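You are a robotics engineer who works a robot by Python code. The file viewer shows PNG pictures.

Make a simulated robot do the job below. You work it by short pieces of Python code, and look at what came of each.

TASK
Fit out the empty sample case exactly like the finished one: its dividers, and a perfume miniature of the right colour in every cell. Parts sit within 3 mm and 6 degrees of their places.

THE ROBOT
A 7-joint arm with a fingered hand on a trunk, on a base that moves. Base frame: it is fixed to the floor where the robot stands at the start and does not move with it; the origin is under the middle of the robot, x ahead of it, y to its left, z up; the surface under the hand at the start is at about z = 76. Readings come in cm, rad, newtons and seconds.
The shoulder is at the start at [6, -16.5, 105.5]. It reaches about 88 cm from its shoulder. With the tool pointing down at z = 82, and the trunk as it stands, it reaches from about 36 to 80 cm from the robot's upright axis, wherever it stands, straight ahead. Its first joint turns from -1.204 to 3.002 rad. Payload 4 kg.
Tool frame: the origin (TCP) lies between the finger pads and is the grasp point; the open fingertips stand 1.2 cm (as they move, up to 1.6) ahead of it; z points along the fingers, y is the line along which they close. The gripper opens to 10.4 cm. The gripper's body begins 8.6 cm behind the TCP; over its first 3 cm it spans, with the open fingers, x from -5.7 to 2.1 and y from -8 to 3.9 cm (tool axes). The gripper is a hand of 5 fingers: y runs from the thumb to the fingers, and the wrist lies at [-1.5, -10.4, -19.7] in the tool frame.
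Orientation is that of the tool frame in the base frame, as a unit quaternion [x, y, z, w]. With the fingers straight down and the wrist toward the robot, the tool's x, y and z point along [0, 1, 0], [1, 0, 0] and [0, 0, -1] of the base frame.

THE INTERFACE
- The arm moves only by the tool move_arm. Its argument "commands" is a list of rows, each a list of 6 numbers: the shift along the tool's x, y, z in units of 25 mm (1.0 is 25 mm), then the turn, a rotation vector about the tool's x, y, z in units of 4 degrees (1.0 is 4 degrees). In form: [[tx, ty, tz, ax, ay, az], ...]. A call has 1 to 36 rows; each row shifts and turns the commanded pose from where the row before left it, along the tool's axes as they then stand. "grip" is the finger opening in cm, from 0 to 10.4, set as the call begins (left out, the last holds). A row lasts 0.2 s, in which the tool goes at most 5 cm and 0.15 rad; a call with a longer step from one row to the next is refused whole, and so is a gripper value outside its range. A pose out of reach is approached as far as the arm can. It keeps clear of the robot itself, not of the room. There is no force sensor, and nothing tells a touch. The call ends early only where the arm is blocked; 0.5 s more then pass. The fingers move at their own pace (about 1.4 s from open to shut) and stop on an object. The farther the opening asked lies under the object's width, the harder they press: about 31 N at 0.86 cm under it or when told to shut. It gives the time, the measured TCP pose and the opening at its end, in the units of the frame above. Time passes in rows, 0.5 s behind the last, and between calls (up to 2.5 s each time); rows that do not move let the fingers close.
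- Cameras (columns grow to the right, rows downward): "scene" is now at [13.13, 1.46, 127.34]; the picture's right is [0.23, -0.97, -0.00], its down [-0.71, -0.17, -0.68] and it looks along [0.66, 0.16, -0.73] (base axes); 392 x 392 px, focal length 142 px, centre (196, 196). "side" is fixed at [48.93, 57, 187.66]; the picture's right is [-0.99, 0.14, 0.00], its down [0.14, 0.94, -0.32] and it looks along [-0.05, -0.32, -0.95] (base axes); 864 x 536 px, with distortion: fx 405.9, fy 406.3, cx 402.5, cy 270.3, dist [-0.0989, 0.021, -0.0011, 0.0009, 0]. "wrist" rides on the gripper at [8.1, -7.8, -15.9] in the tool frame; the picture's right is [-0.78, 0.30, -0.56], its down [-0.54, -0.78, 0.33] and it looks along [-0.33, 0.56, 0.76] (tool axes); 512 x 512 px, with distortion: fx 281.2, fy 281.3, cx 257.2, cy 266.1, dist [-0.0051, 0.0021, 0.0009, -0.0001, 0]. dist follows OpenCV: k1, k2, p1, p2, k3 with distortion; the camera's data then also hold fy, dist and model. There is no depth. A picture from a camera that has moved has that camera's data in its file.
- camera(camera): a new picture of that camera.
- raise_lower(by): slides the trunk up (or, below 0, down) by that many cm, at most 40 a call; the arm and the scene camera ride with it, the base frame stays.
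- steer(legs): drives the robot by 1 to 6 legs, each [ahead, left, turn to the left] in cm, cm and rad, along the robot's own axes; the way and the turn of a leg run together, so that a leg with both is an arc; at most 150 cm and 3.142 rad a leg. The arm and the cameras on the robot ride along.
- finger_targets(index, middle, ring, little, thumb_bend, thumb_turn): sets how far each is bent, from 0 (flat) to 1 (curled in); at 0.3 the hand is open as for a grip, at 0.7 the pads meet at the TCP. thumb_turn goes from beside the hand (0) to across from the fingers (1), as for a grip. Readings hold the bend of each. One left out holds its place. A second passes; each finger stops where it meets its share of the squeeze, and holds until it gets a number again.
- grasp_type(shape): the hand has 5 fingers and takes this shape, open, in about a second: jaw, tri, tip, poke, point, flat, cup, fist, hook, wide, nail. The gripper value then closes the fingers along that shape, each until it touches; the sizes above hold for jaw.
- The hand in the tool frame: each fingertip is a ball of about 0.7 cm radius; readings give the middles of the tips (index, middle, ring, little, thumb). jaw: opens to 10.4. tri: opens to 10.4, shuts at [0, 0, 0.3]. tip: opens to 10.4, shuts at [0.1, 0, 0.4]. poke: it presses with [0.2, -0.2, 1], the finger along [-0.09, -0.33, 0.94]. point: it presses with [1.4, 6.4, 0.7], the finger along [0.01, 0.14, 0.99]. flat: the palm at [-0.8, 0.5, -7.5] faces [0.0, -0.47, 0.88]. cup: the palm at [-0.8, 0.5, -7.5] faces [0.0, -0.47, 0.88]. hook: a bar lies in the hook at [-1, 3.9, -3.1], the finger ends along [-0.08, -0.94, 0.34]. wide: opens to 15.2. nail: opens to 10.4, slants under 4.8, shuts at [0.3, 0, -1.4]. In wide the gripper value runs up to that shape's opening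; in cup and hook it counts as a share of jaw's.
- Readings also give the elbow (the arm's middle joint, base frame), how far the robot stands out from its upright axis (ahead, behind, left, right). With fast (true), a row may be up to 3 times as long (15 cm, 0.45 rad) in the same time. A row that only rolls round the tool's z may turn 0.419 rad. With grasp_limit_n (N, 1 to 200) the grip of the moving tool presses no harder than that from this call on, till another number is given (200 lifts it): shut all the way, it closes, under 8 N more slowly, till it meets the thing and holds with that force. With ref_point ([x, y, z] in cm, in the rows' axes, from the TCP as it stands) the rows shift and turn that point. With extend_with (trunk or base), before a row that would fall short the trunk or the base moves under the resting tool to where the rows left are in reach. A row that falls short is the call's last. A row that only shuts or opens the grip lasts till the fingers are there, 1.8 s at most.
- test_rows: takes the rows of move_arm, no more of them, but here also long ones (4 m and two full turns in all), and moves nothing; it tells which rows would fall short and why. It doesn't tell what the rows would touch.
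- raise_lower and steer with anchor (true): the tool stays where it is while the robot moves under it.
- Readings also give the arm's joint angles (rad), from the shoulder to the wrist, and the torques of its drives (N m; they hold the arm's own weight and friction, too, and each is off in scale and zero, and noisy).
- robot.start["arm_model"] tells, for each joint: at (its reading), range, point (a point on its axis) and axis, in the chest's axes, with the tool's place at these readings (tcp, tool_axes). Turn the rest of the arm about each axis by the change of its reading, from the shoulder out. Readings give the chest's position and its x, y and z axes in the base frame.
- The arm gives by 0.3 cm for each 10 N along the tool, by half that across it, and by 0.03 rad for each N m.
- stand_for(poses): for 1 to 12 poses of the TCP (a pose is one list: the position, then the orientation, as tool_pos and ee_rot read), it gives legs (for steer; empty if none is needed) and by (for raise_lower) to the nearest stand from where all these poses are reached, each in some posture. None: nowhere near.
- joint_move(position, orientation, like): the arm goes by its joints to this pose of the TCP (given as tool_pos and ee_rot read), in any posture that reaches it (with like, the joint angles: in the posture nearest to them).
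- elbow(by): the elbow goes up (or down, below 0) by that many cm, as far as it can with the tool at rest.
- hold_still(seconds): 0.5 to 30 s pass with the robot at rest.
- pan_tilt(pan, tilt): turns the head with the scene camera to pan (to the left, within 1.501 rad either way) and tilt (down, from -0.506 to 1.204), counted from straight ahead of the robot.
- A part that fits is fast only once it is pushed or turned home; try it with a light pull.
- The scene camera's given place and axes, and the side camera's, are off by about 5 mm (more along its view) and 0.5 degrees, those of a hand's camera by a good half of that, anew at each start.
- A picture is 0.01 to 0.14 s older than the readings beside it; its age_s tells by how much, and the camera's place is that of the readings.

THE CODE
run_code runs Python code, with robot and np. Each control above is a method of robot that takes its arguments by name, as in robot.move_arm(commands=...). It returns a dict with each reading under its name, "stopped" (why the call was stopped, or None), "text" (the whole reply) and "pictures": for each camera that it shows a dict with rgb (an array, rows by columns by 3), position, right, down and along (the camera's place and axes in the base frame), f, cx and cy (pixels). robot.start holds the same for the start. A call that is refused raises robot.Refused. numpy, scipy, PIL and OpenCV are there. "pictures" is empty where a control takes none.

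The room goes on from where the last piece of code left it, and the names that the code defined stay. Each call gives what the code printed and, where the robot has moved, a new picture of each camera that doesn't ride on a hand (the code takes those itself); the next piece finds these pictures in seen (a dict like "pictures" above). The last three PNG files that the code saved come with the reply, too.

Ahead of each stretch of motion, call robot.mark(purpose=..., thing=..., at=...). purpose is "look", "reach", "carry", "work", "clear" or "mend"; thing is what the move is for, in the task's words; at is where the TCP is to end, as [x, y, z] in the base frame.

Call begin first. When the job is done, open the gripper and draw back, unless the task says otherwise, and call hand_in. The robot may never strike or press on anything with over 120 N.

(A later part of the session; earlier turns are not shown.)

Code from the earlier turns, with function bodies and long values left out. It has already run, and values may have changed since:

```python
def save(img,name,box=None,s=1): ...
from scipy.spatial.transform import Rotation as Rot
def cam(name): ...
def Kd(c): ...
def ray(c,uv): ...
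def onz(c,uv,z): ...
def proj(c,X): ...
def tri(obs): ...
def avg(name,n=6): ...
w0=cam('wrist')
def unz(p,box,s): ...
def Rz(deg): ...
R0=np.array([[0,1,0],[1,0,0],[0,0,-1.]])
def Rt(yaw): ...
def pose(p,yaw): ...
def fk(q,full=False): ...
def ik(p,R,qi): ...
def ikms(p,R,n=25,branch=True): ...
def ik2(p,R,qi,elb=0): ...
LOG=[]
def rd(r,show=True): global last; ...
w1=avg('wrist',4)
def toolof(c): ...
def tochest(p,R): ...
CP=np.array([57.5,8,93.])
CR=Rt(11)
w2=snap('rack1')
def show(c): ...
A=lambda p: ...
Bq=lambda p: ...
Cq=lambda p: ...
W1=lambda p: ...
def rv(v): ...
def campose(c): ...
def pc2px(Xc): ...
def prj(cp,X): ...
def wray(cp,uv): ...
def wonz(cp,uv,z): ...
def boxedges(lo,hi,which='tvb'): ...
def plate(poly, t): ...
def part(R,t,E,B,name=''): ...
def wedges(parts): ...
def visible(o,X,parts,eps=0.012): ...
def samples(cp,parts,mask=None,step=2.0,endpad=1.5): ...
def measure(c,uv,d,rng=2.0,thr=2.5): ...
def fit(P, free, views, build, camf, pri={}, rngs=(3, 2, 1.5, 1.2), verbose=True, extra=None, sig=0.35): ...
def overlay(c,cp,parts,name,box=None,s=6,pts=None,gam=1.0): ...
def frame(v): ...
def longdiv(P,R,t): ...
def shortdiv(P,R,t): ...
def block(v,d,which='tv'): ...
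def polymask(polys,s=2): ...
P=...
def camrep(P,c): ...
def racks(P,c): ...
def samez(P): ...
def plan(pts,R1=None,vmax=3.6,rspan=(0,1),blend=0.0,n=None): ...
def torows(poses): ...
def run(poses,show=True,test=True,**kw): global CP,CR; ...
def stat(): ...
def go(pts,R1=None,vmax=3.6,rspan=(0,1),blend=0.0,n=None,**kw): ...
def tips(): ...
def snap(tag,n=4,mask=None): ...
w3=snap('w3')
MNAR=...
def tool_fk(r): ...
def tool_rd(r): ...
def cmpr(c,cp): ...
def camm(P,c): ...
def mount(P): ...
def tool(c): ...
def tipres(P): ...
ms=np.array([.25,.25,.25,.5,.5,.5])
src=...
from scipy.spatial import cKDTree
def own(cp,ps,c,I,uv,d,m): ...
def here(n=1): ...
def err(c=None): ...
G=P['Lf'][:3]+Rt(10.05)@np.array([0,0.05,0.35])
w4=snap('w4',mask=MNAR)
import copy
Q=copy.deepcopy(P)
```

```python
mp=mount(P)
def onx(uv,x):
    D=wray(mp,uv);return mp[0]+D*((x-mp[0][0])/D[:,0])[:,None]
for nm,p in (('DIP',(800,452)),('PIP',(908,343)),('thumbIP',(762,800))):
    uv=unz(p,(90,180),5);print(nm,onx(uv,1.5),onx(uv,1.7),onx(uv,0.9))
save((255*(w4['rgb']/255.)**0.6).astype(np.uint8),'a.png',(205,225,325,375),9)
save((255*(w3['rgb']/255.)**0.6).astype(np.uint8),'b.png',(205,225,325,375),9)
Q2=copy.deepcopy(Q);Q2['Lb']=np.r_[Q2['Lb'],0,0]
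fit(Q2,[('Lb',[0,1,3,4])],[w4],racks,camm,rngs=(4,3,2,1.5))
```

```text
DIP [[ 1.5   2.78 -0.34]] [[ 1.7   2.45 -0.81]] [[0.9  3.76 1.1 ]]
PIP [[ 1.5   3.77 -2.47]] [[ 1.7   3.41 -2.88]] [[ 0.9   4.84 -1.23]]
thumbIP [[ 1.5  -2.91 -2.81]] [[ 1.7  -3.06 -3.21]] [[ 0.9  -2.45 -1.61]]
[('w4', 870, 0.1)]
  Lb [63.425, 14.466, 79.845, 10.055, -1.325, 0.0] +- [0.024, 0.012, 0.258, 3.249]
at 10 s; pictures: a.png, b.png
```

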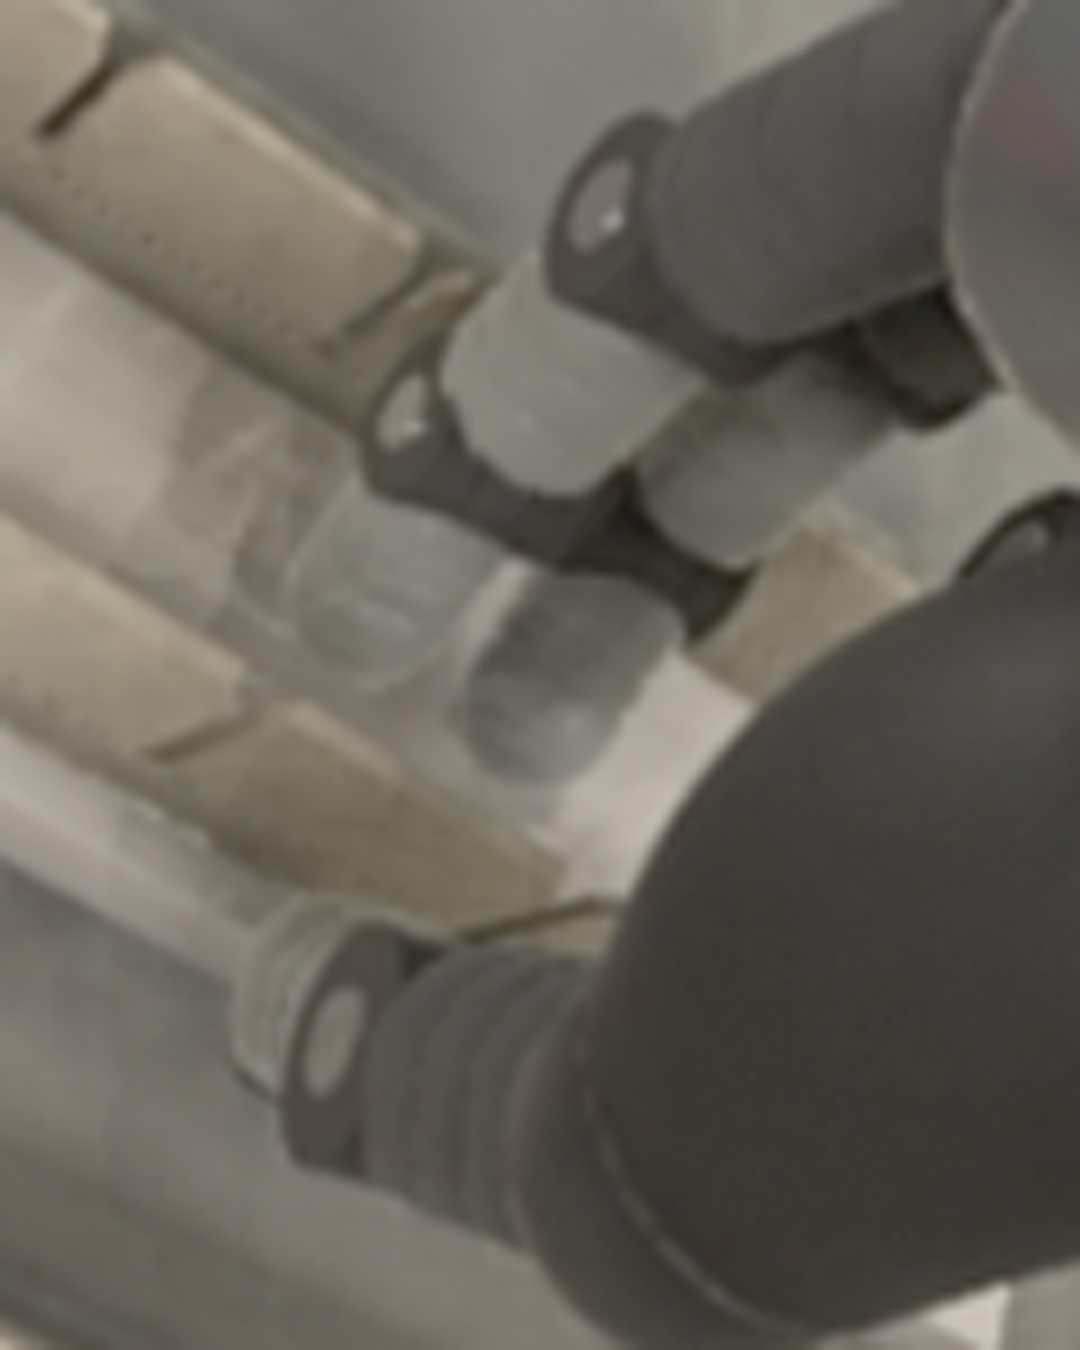

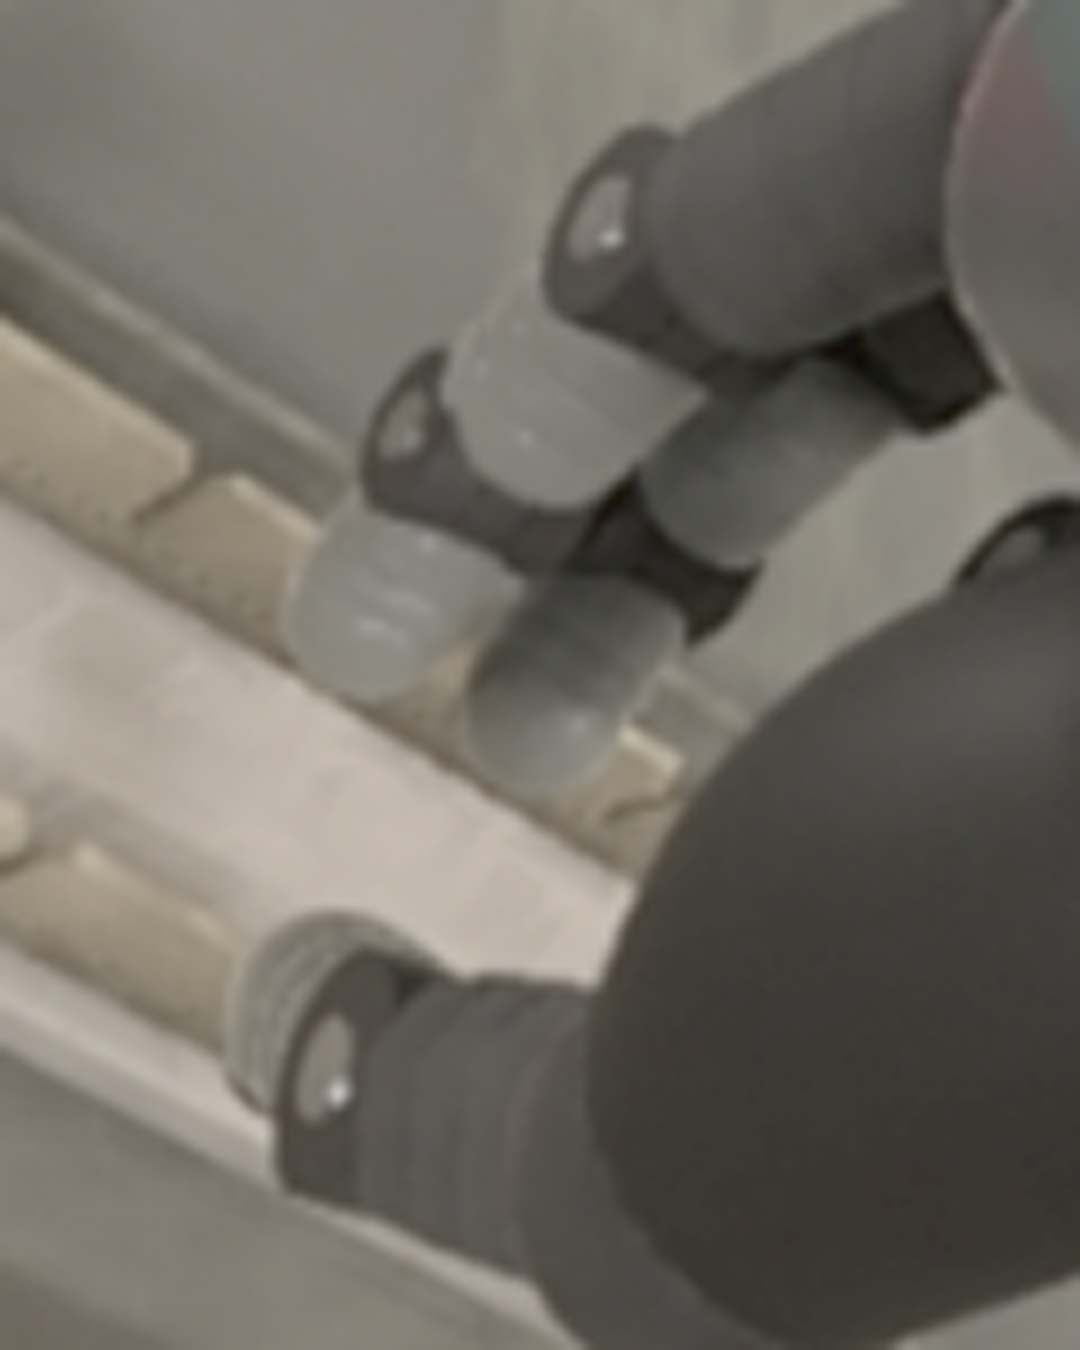

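```python
P['n_w4']=Q['n_w4']
r=rd(robot.move_arm(commands=[[0]*6],grip=0,grasp_limit_n=7),False);stat();tips()
w5=snap('w5',mask=MNAR)
overlay(w5,camm(Q|{'n_w5':Q['n_w4']},w5),racks(Q,w5),'a.png',(90,180,350,420),5,gam=0.8);
show(w4);show(w5)
```

```text
t 10.8 cmd [59.34 13.76 79.49] dev [-0.08 -0.09 -0.04] drot [0.32 0.03 0.25] open 0.0 stop None q [1.126, 0.714, -1.194, 1.864, 0.665, -1.501, 1.204] chest z 105.61
tips [0.82, 0.64, 0.4] [-0.78, 0.55, 0.52] [-0.05, -0.68, 0.33] bend [0.7, 0.7, 0.96, 0.97, 0.7, 1.0]
{'position': [50.21, 20.02, 95.41], 'right': [0.4321, -0.7136, 0.5514], 'down': [-0.6695, -0.6635, -0.334], 'along': [0.6042, -0.2249, -0.7644]}
{'position': [50.17, 20.02, 95.38], 'right': [0.4327, -0.7133, 0.5514], 'down': [-0.6693, -0.6639, -0.3337], 'along': [0.6041, -0.2246, -0.7646]}
at 11 s; pictures: scene, side, a.png
```

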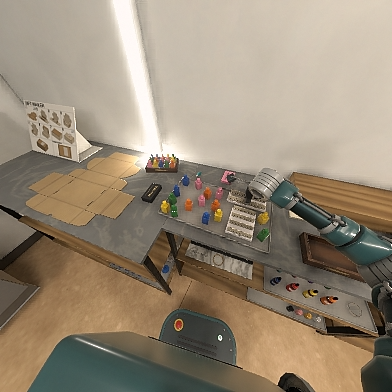

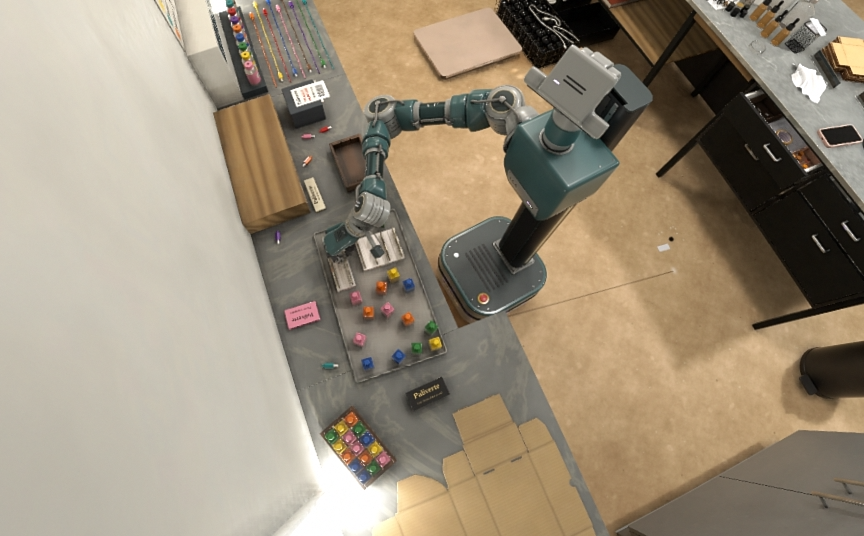

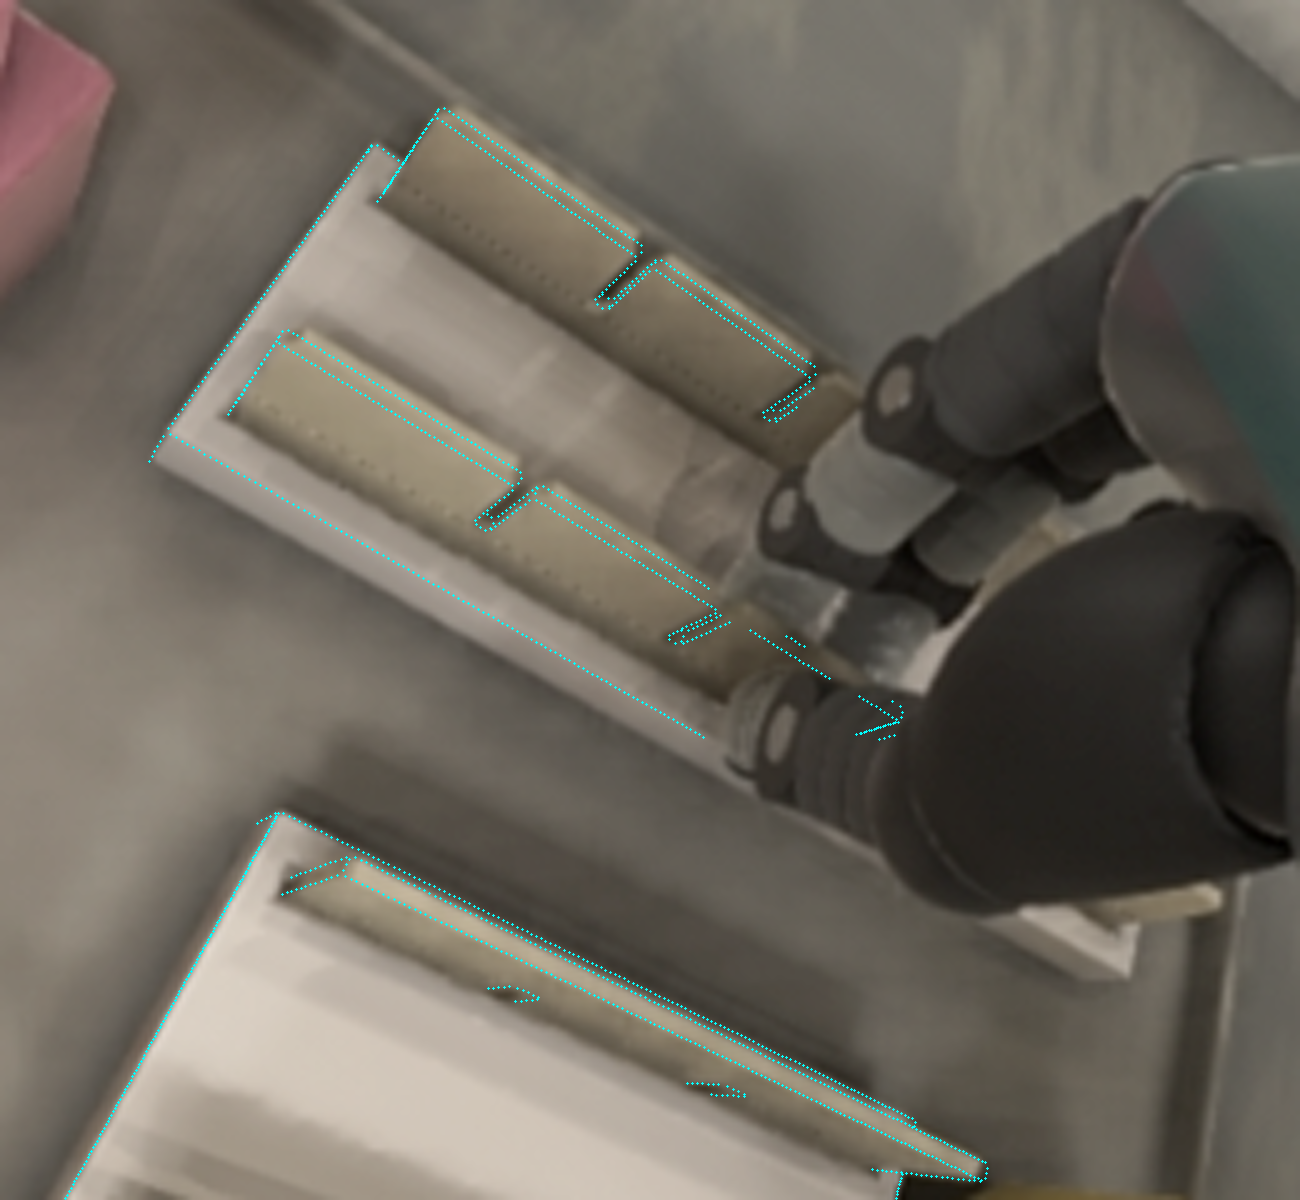

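```python
robot.mark(purpose='carry',thing='long divider',at=[52,-18.9,80])
go([CP+[0,0,2.5],CP+[-0.3,-1.0,7.0]],vmax=1.8,blend=1.0)
tips()
w6=snap('w6',mask=MNAR)
save(w6['rgb'],'a.png',None,2)
src3=r'''
def case(P,v=None):
    R,t=frame(P['case'] if v is None else v);Lo,Wo,Ho,Li,Wi,Di,gd,gw=P['CD'];p=P['pitch'][1]
    E=boxedges((-Lo/2,-Wo/2,-Ho),(Lo/2,Wo/2,0))
    for s in(-1,1):
        E+=[[(-Li/2,s*Wi/2,z),(Li/2,s*Wi/2,z)] for z in(0,-Di)]
        ys=[-Wi/2,-p/2-gw/2,-p/2+gw/2,p/2-gw/2,p/2+gw/2,Wi/2]
        for i in range(3):E+=[[(s*Li/2,ys[2*i],z),(s*Li/2,ys[2*i+1],z)] for z in(0,-Di)]
        for y in ys[1:5]:E+=[[(s*Li/2,y,0),(s*Li/2,y,-Di)],[(s*Li/2,y,0),(s*(Li/2+gd),y,0)]]
    B=[[(-Lo/2,-Wo/2,-Ho),(Lo/2,-Wi/2,0)],[(-Lo/2,Wi/2,-Ho),(Lo/2,Wo/2,0)],[(-Lo/2,-Wo/2,-Ho),(-Li/2-gd,Wo/2,0)],[(Li/2+gd,-Wo/2,-Ho),(Lo/2,Wo/2,0)],[(-Lo/2,-Wo/2,-Ho),(Lo/2,Wo/2,-Di)]]
    for i in range(3):B+=[[(-Lo/2,ys[2*i],-Ho),(-Li/2,ys[2*i+1],0)],[(Li/2,ys[2*i],-Ho),(Lo/2,ys[2*i+1],0)]]
    return part(R,t,E,B,'case')
'''
exec(src3)
P['case']=np.array([53.55,-18.6,79.3,13.3]);P['CD']=np.array([17.5,10.5,3.2,15.4,9.2,2.8,0.4,0.28])
for k in('w0','w1','w2','w3'):P['n_'+k]=np.zeros(6)
bc=lambda P,c:[case(P)]
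im1=overlay(w0,camm(P,w0),bc(P,0),'b.png',gam=0.7);im2=overlay(w1,camm(P,w1),bc(P,0),'c.png',gam=0.7)
```

```text
t 12.4 cmd [59.04 12.76 86.49] dev [-0.05 -0.06  0.1 ] drot [0.32 0.03 0.25] open 0.0 stop None q [1.248, 0.735, -1.131, 1.911, 0.799, -1.618, 1.166] chest z 105.49
tips [0.82, 0.64, 0.4] [-0.87, 0.58, 0.35] [-0.05, -0.68, 0.33] bend [0.7, 0.7, 1.0, 1.0, 0.7, 1.0]
at 12 s; pictures: scene, side, a.png, b.png, c.png
```

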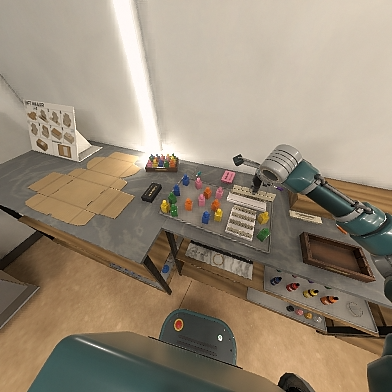

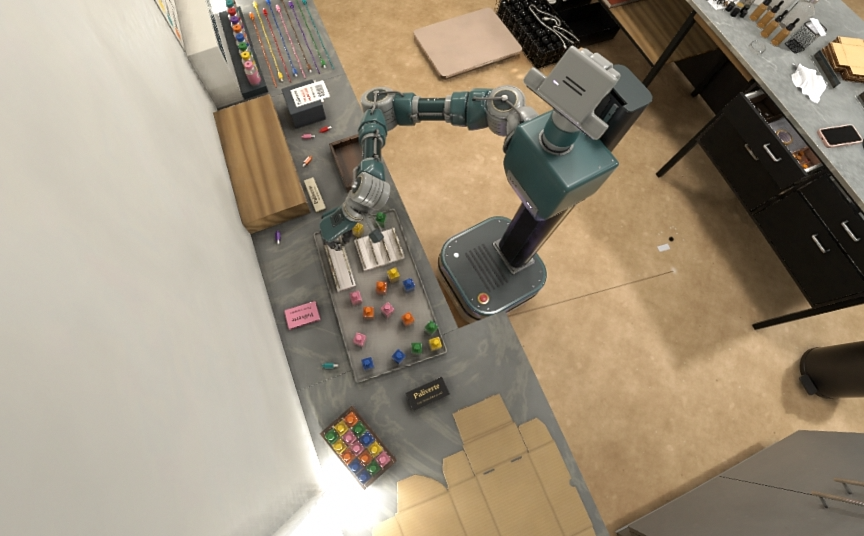

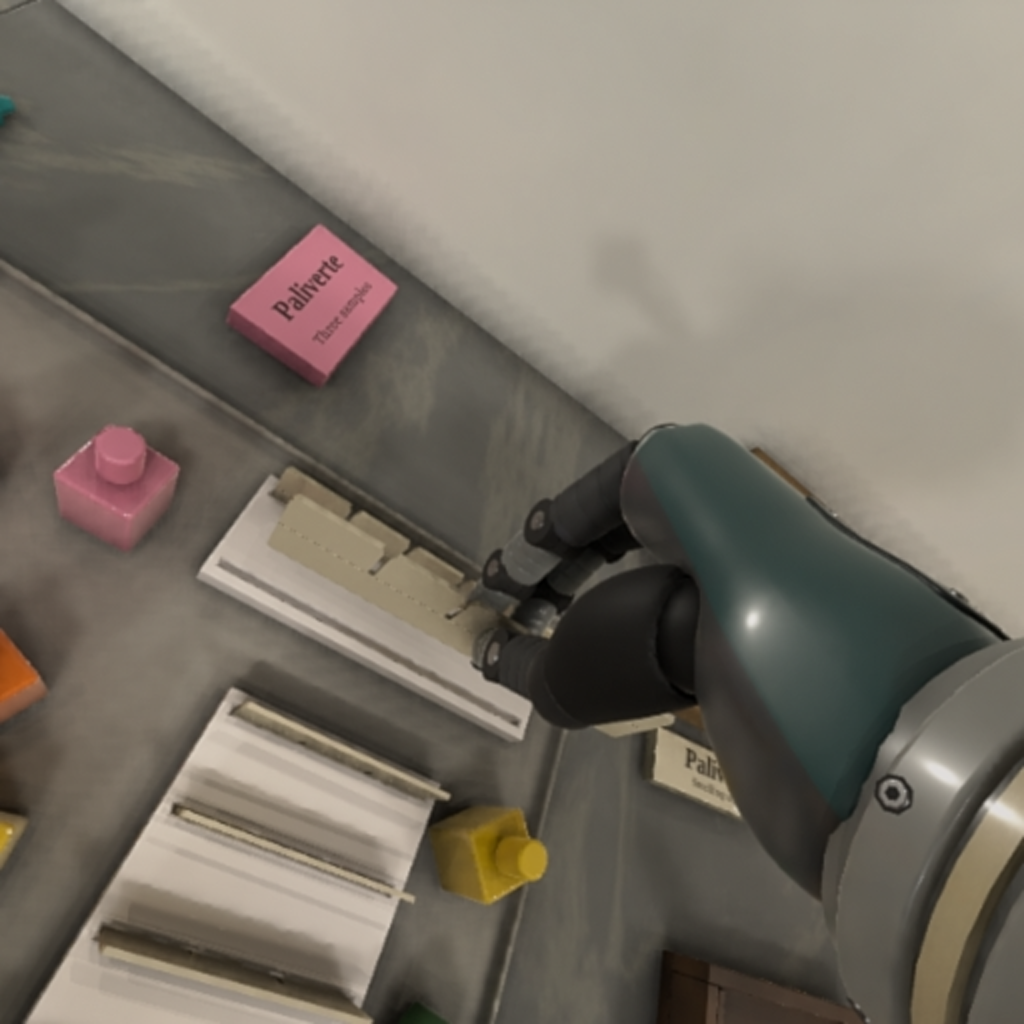

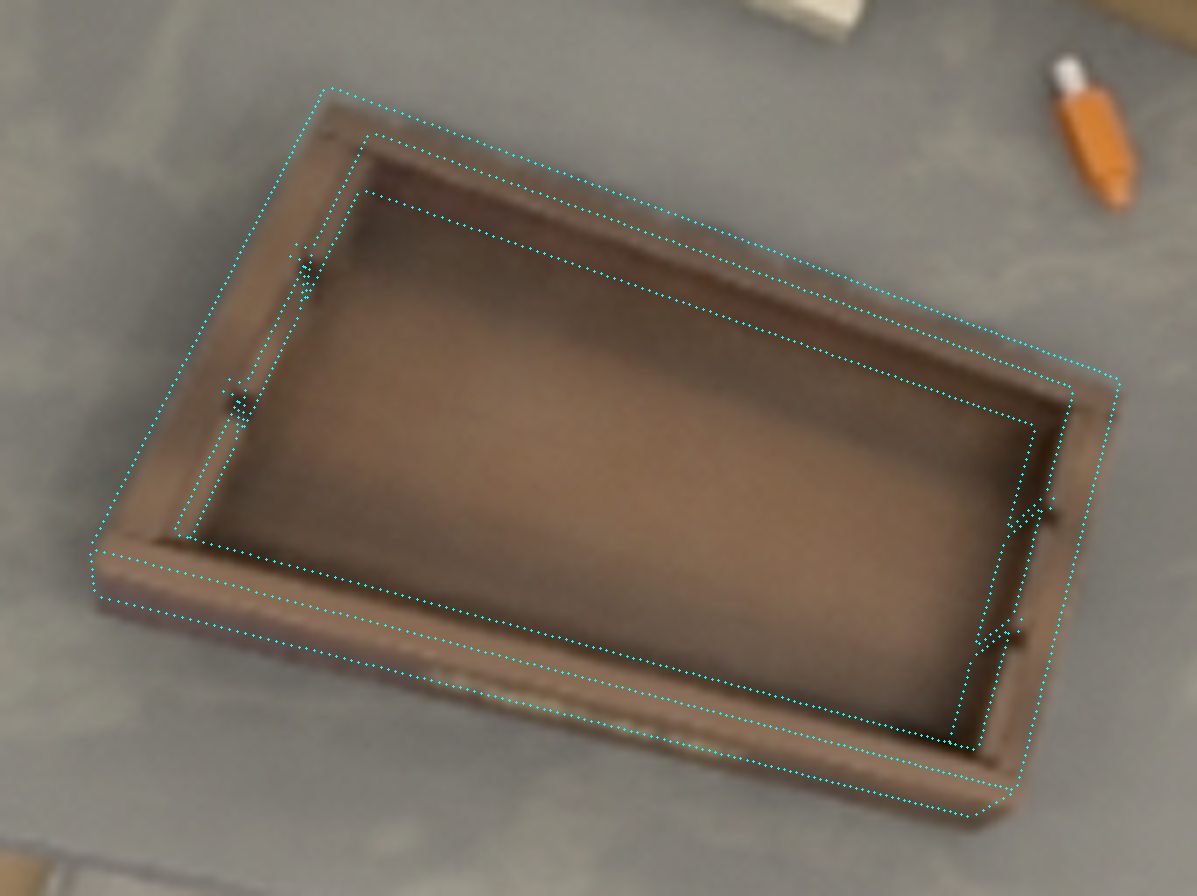

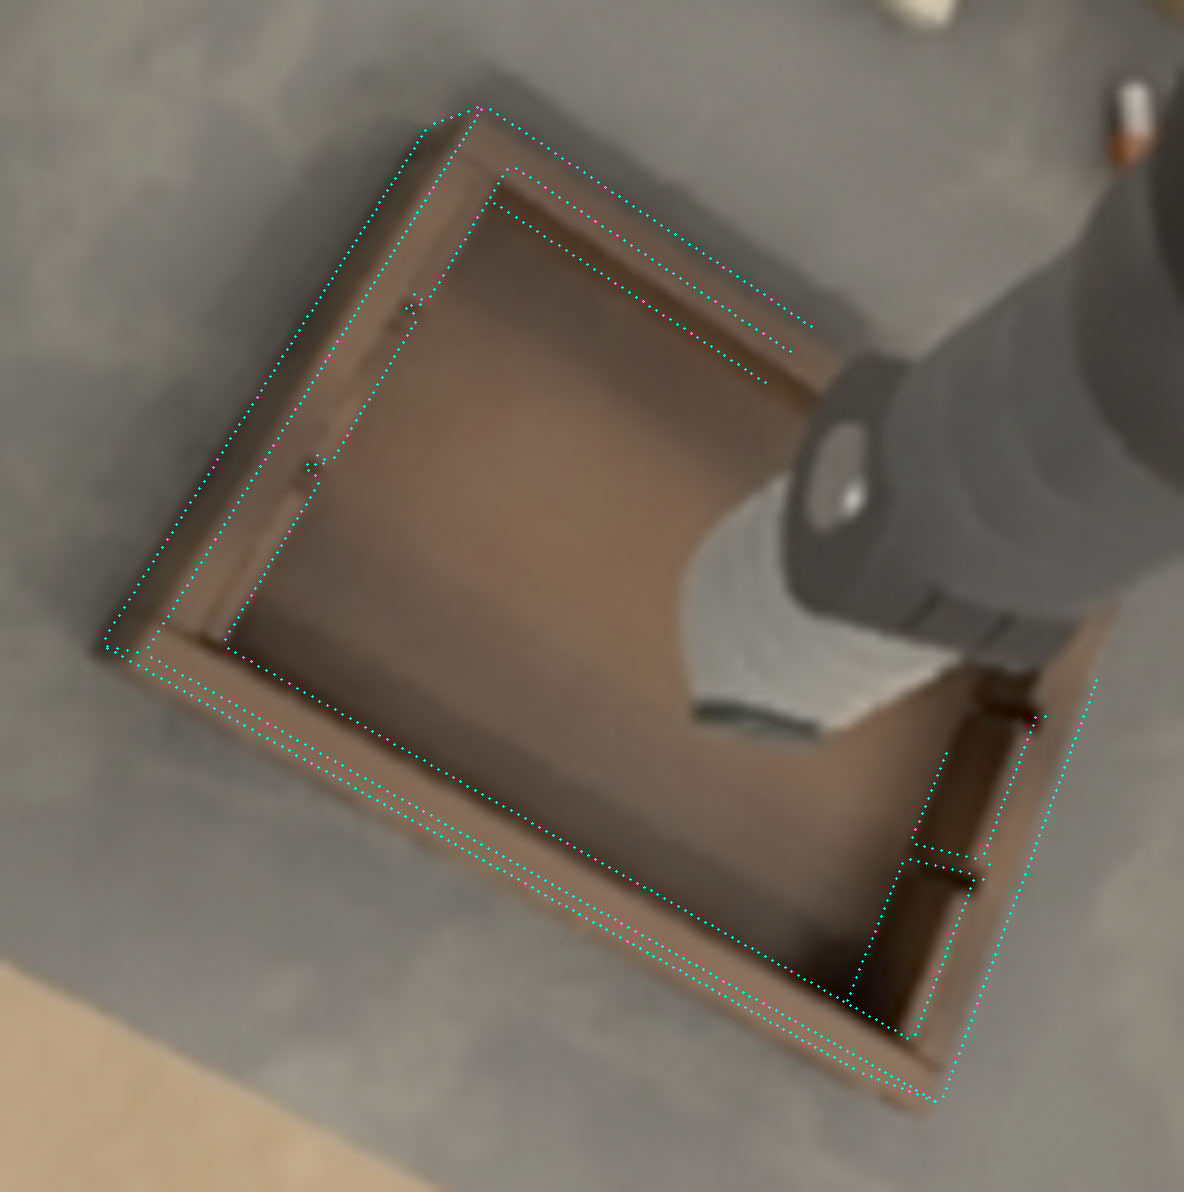

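```python
src3=r'''
def case(P,v=None):
    R,t=frame(P['case'] if v is None else v);Lo,Wo,Ho,Li,Wi,Di,gd,gw,ld=P['CD'];p=P['pitch'][1]
    E=boxedges((-Lo/2,-Wo/2,-Ho),(Lo/2,Wo/2,0))
    for s in(-1,1):
        E+=[[(-Li/2-gd,s*Wi/2,0),(Li/2+gd,s*Wi/2,0)],[(-Li/2,s*Wi/2,-Di),(Li/2,s*Wi/2,-Di)],[(s*(Li/2+gd),-Wi/2,0),(s*(Li/2+gd),Wi/2,0)]]
        ys=[-Wi/2,-p/2-gw/2,-p/2+gw/2,p/2-gw/2,p/2+gw/2,Wi/2]
        for i in range(3):E+=[[(s*Li/2,ys[2*i],z),(s*Li/2,ys[2*i+1],z)] for z in(-ld,-Di)]
        for y in ys[1:5]:E+=[[(s*Li/2,y,-ld),(s*Li/2,y,-Di)],[(s*Li/2,y,-ld),(s*(Li/2+gd),y,-ld)]]
    B=[[(-Lo/2,-Wo/2,-Ho),(Lo/2,-Wi/2,0)],[(-Lo/2,Wi/2,-Ho),(Lo/2,Wo/2,0)],[(-Lo/2,-Wo/2,-Ho),(-Li/2-gd,Wo/2,0)],[(Li/2+gd,-Wo/2,-Ho),(Lo/2,Wo/2,0)],[(-Lo/2,-Wo/2,-Ho),(Lo/2,Wo/2,-Di)]]
    for i in range(3):B+=[[(-Lo/2,ys[2*i],-Ho),(-Li/2,ys[2*i+1],-ld)],[(Li/2,ys[2*i],-Ho),(Lo/2,ys[2*i+1],-ld)]]
    return part(R,t,E,B,'case')
'''
exec(src3)
P['case']=np.array([53.3,-18.7,79.3,13.3]);P['CD']=np.array([17.5,10.5,3.2,15.4,9.2,2.8,0.4,0.28,0.2])
nsg=np.array([.1,.1,.1,.15,.15,.15])
fit(P,['case',('CD',[0,1,2,3,4]),'n_w0','n_w1','n_w2'],[w0,w1,w2],bc,camm,pri={k:(0,nsg) for k in('n_w0','n_w1','n_w2')},rngs=(3,2.5,2,1.5))
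overlay(w0,camm(P,w0),bc(P,0),'b.png',gam=0.7);overlay(w2,camm(P,w2),bc(P,0),'c.png',gam=0.7);
```

```text
[('w0', 509, 0.13), ('w1', 427, 0.18), ('w2', 317, 0.16)]
  case [53.381, -18.76, 78.876, 13.238] +- [0.085, 0.102, 0.181, 0.076]
  CD [17.667, 10.698, 3.095, 15.415, 9.115, 2.8, 0.4, 0.28, 0.2] +- [0.075, 0.047, 0.032, 0.068, 0.04]
  n_w0 [-0.025, 0.045, 0.048, 0.041, 0.047, 0.002] +- [0.075, 0.09, 0.076, 0.14, 0.129, 0.124]
  n_w1 [-0.012, -0.057, -0.004, -0.048, -0.021, 0.002] +- [0.073, 0.073, 0.077, 0.128, 0.131, 0.125]
  n_w2 [0.037, 0.012, -0.044, 0.09, -0.006, 0.023] +- [0.076, 0.089, 0.084, 0.13, 0.137, 0.124]
at 12 s; pictures: b.png, c.png
```

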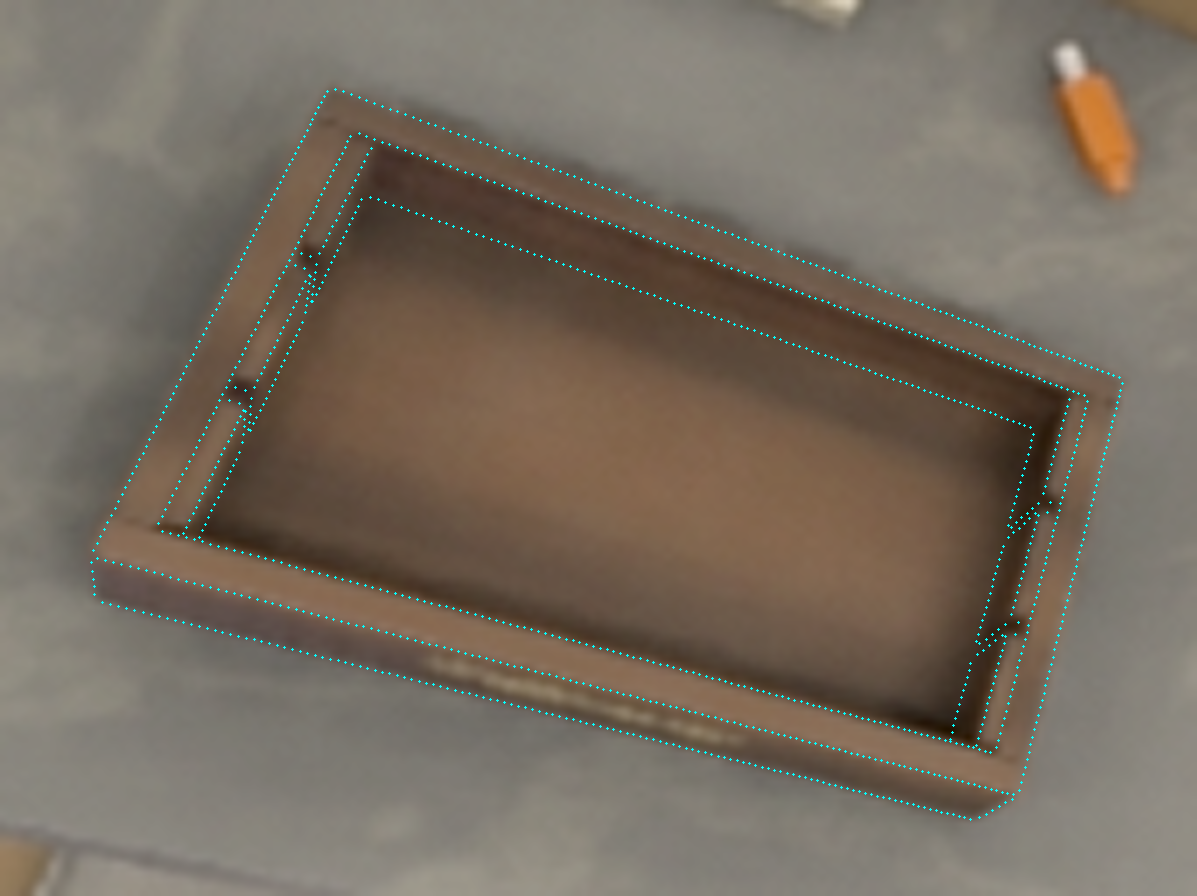

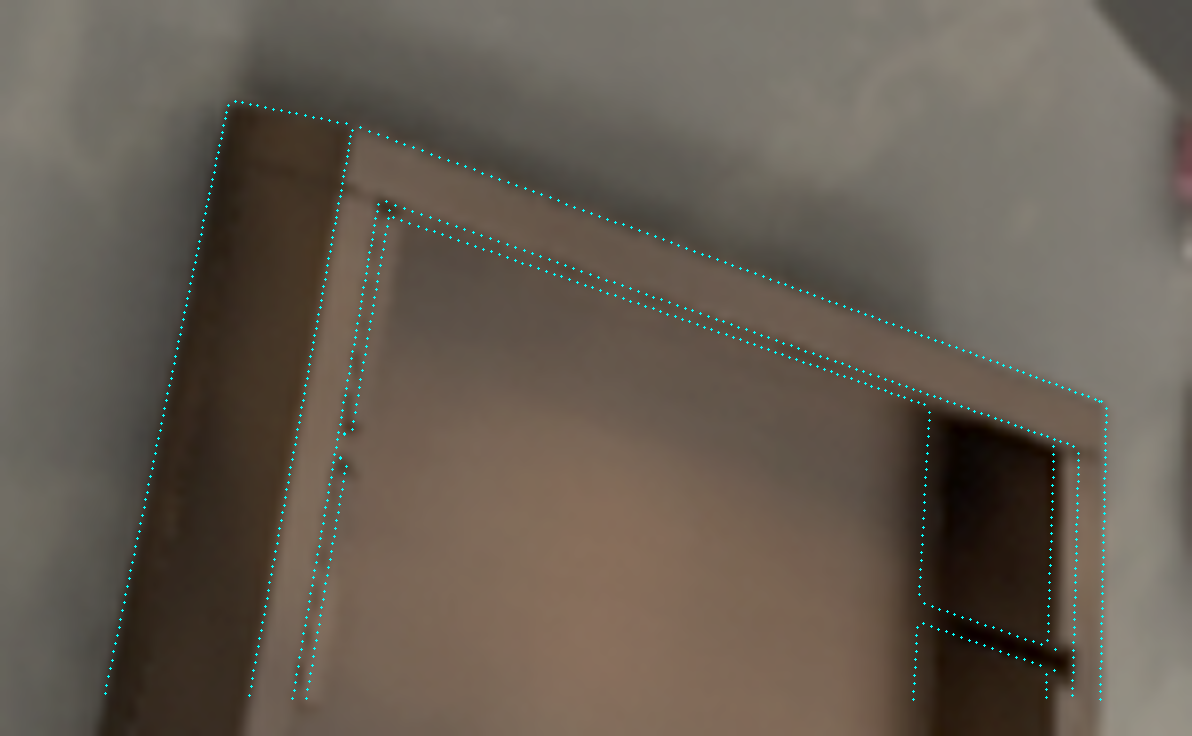

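```python
def cpt(u,v,z=0):
    R,t=frame(P['case']);return t+R@np.array([u,v,z])
H1=cpt(0,1.55,4.2)
go([(54.6,-8,86.5),H1],Rt(P['case'][3]),vmax=3.6,blend=4)
tips()
w7=snap('w7',mask=MNAR)
save(w7['rgb'],'a.png',None,2)
save((255*(w7['rgb']/255.)**0.7).astype(np.uint8),'b.png',(90,210,370,430),5)
```

```text
t 15.5 cmd [ 51.87 -19.12  83.08] dev [-0.14 -0.02  0.1 ] drot [ 0.09 -0.07 -0.  ] open 0.0 stop None q [0.974, 1.848, -1.171, 2.229, 1.143, -0.806, 0.75] chest z 105.42
tips [0.89, 0.5, 0.32] [-0.96, 0.6, 0.43] [-0.05, -0.68, 0.33] bend [0.7, 0.7, 1.0, 1.0, 0.7, 1.0]
at 16 s; pictures: scene, side, a.png, b.png
```

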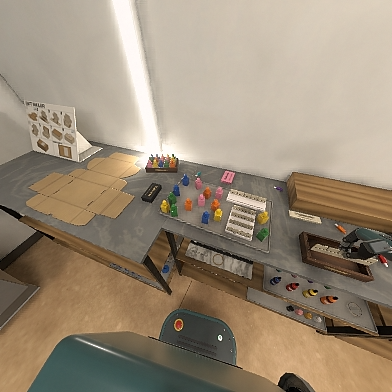

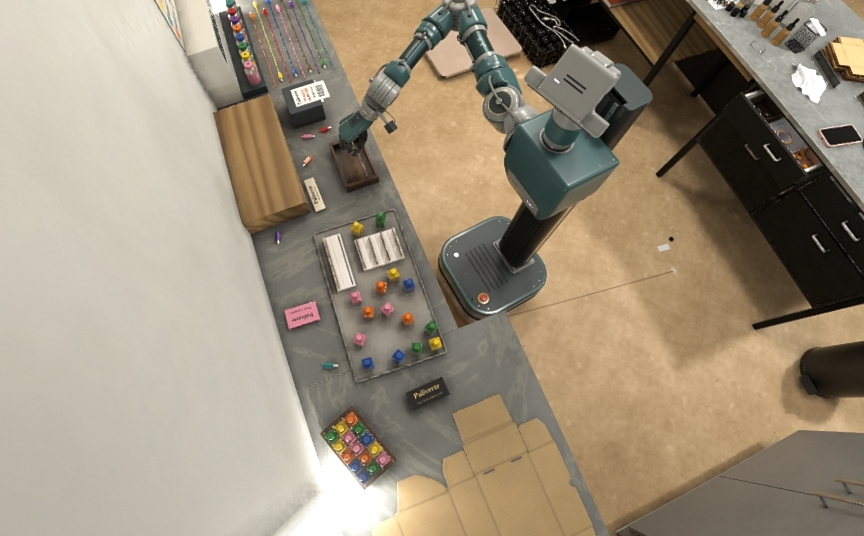

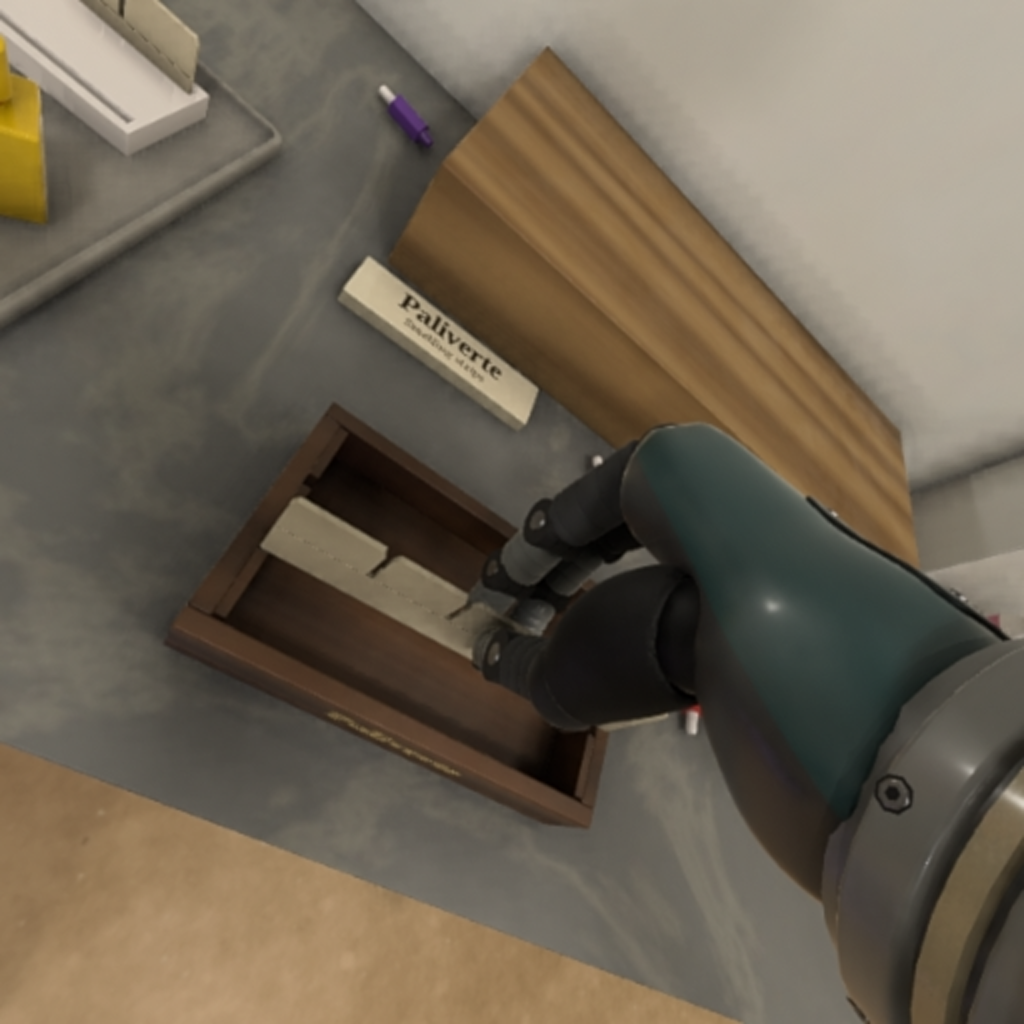

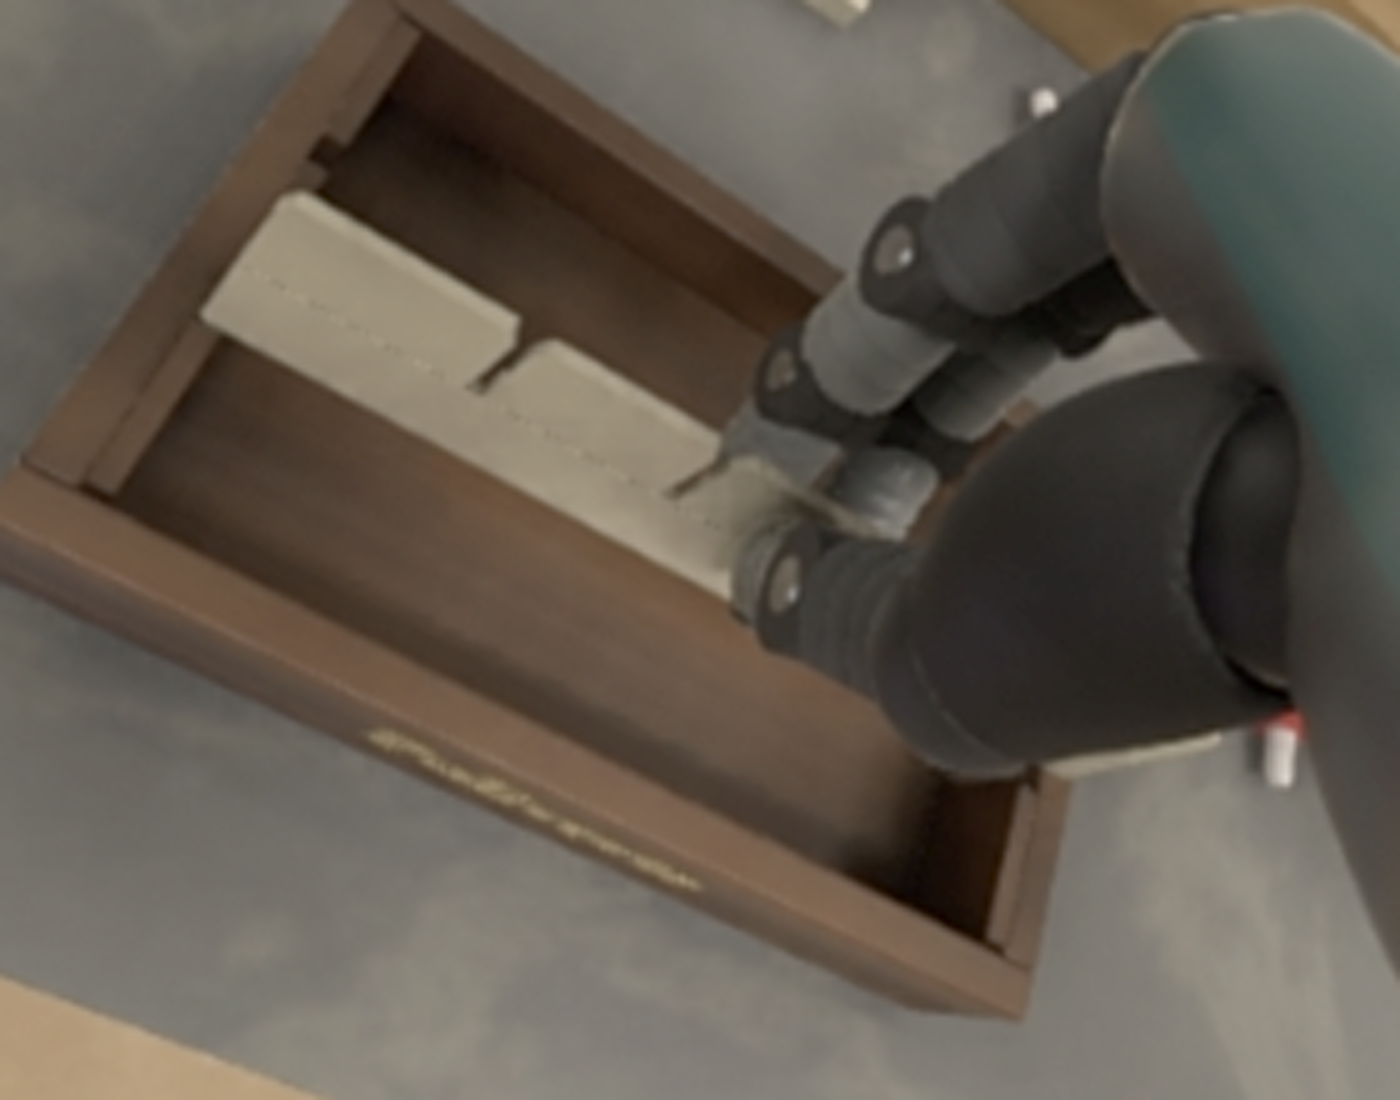

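```python
MSH=polymask([[(466,598),(484,560),(528,505),(640,430),(720,425),(1024,640),(1024,1024),(870,1024),(820,900),(740,810),(695,705),(600,724),(570,731),(535,710),(525,695),(484,678),(472,650),(480,630),(505,628),(515,618),(490,606)]])
for c in(w5,w6,w7):c['mask']=MSH
def toolv(P,c):
    o,R=camm(P,c);mp,mR=mount(P);Rl=R@mR.T
    return o-Rl@mp,Rl
def held(P,c,key=None):
    p,Rl=toolv(P,c);R,t=frame(P[key or 'h_'+c['tag']]);A=Rl@R0.T
    return A@R,p+A@t
P['CD'][8]=0.0
for k in('w5','w6','w7'):P['n_'+k]=np.zeros(6)
P['h_w6']=np.array([0.1,0.05,0.3,0,0,0]);P['h_w7']=P['h_w6'].copy()
P['LD'][2]=3.1;P['LD'][4]=1.55
def b7(P,c): return [case(P),longdiv(P,*held(P,c))]
def bh(P,c): return [longdiv(P,*held(P,c))]
fit(P,['n_w7'],[w7],lambda P,c:[case(P),dict(longdiv(P,*held(P,c)),E=np.zeros((0,2,3)))],camm,pri={'n_w7':(0,nsg*2)},rngs=(4,3,2,1.5))
overlay(w7,camm(P,w7),b7(P,w7),'a.png',(75,195,350,425),5,gam=0.7);
overlay(w6,camm(P,w6),bh(P,w6),'b.png',(110,225,350,385),5,gam=0.8);
```

```text
[('w7', 633, 0.19)]
  n_w7 [-0.121, 0.11, -0.045, -0.119, 0.131, -0.128] +- [0.034, 0.041, 0.032, 0.166, 0.174, 0.082]
at 16 s; pictures: a.png, b.png
```

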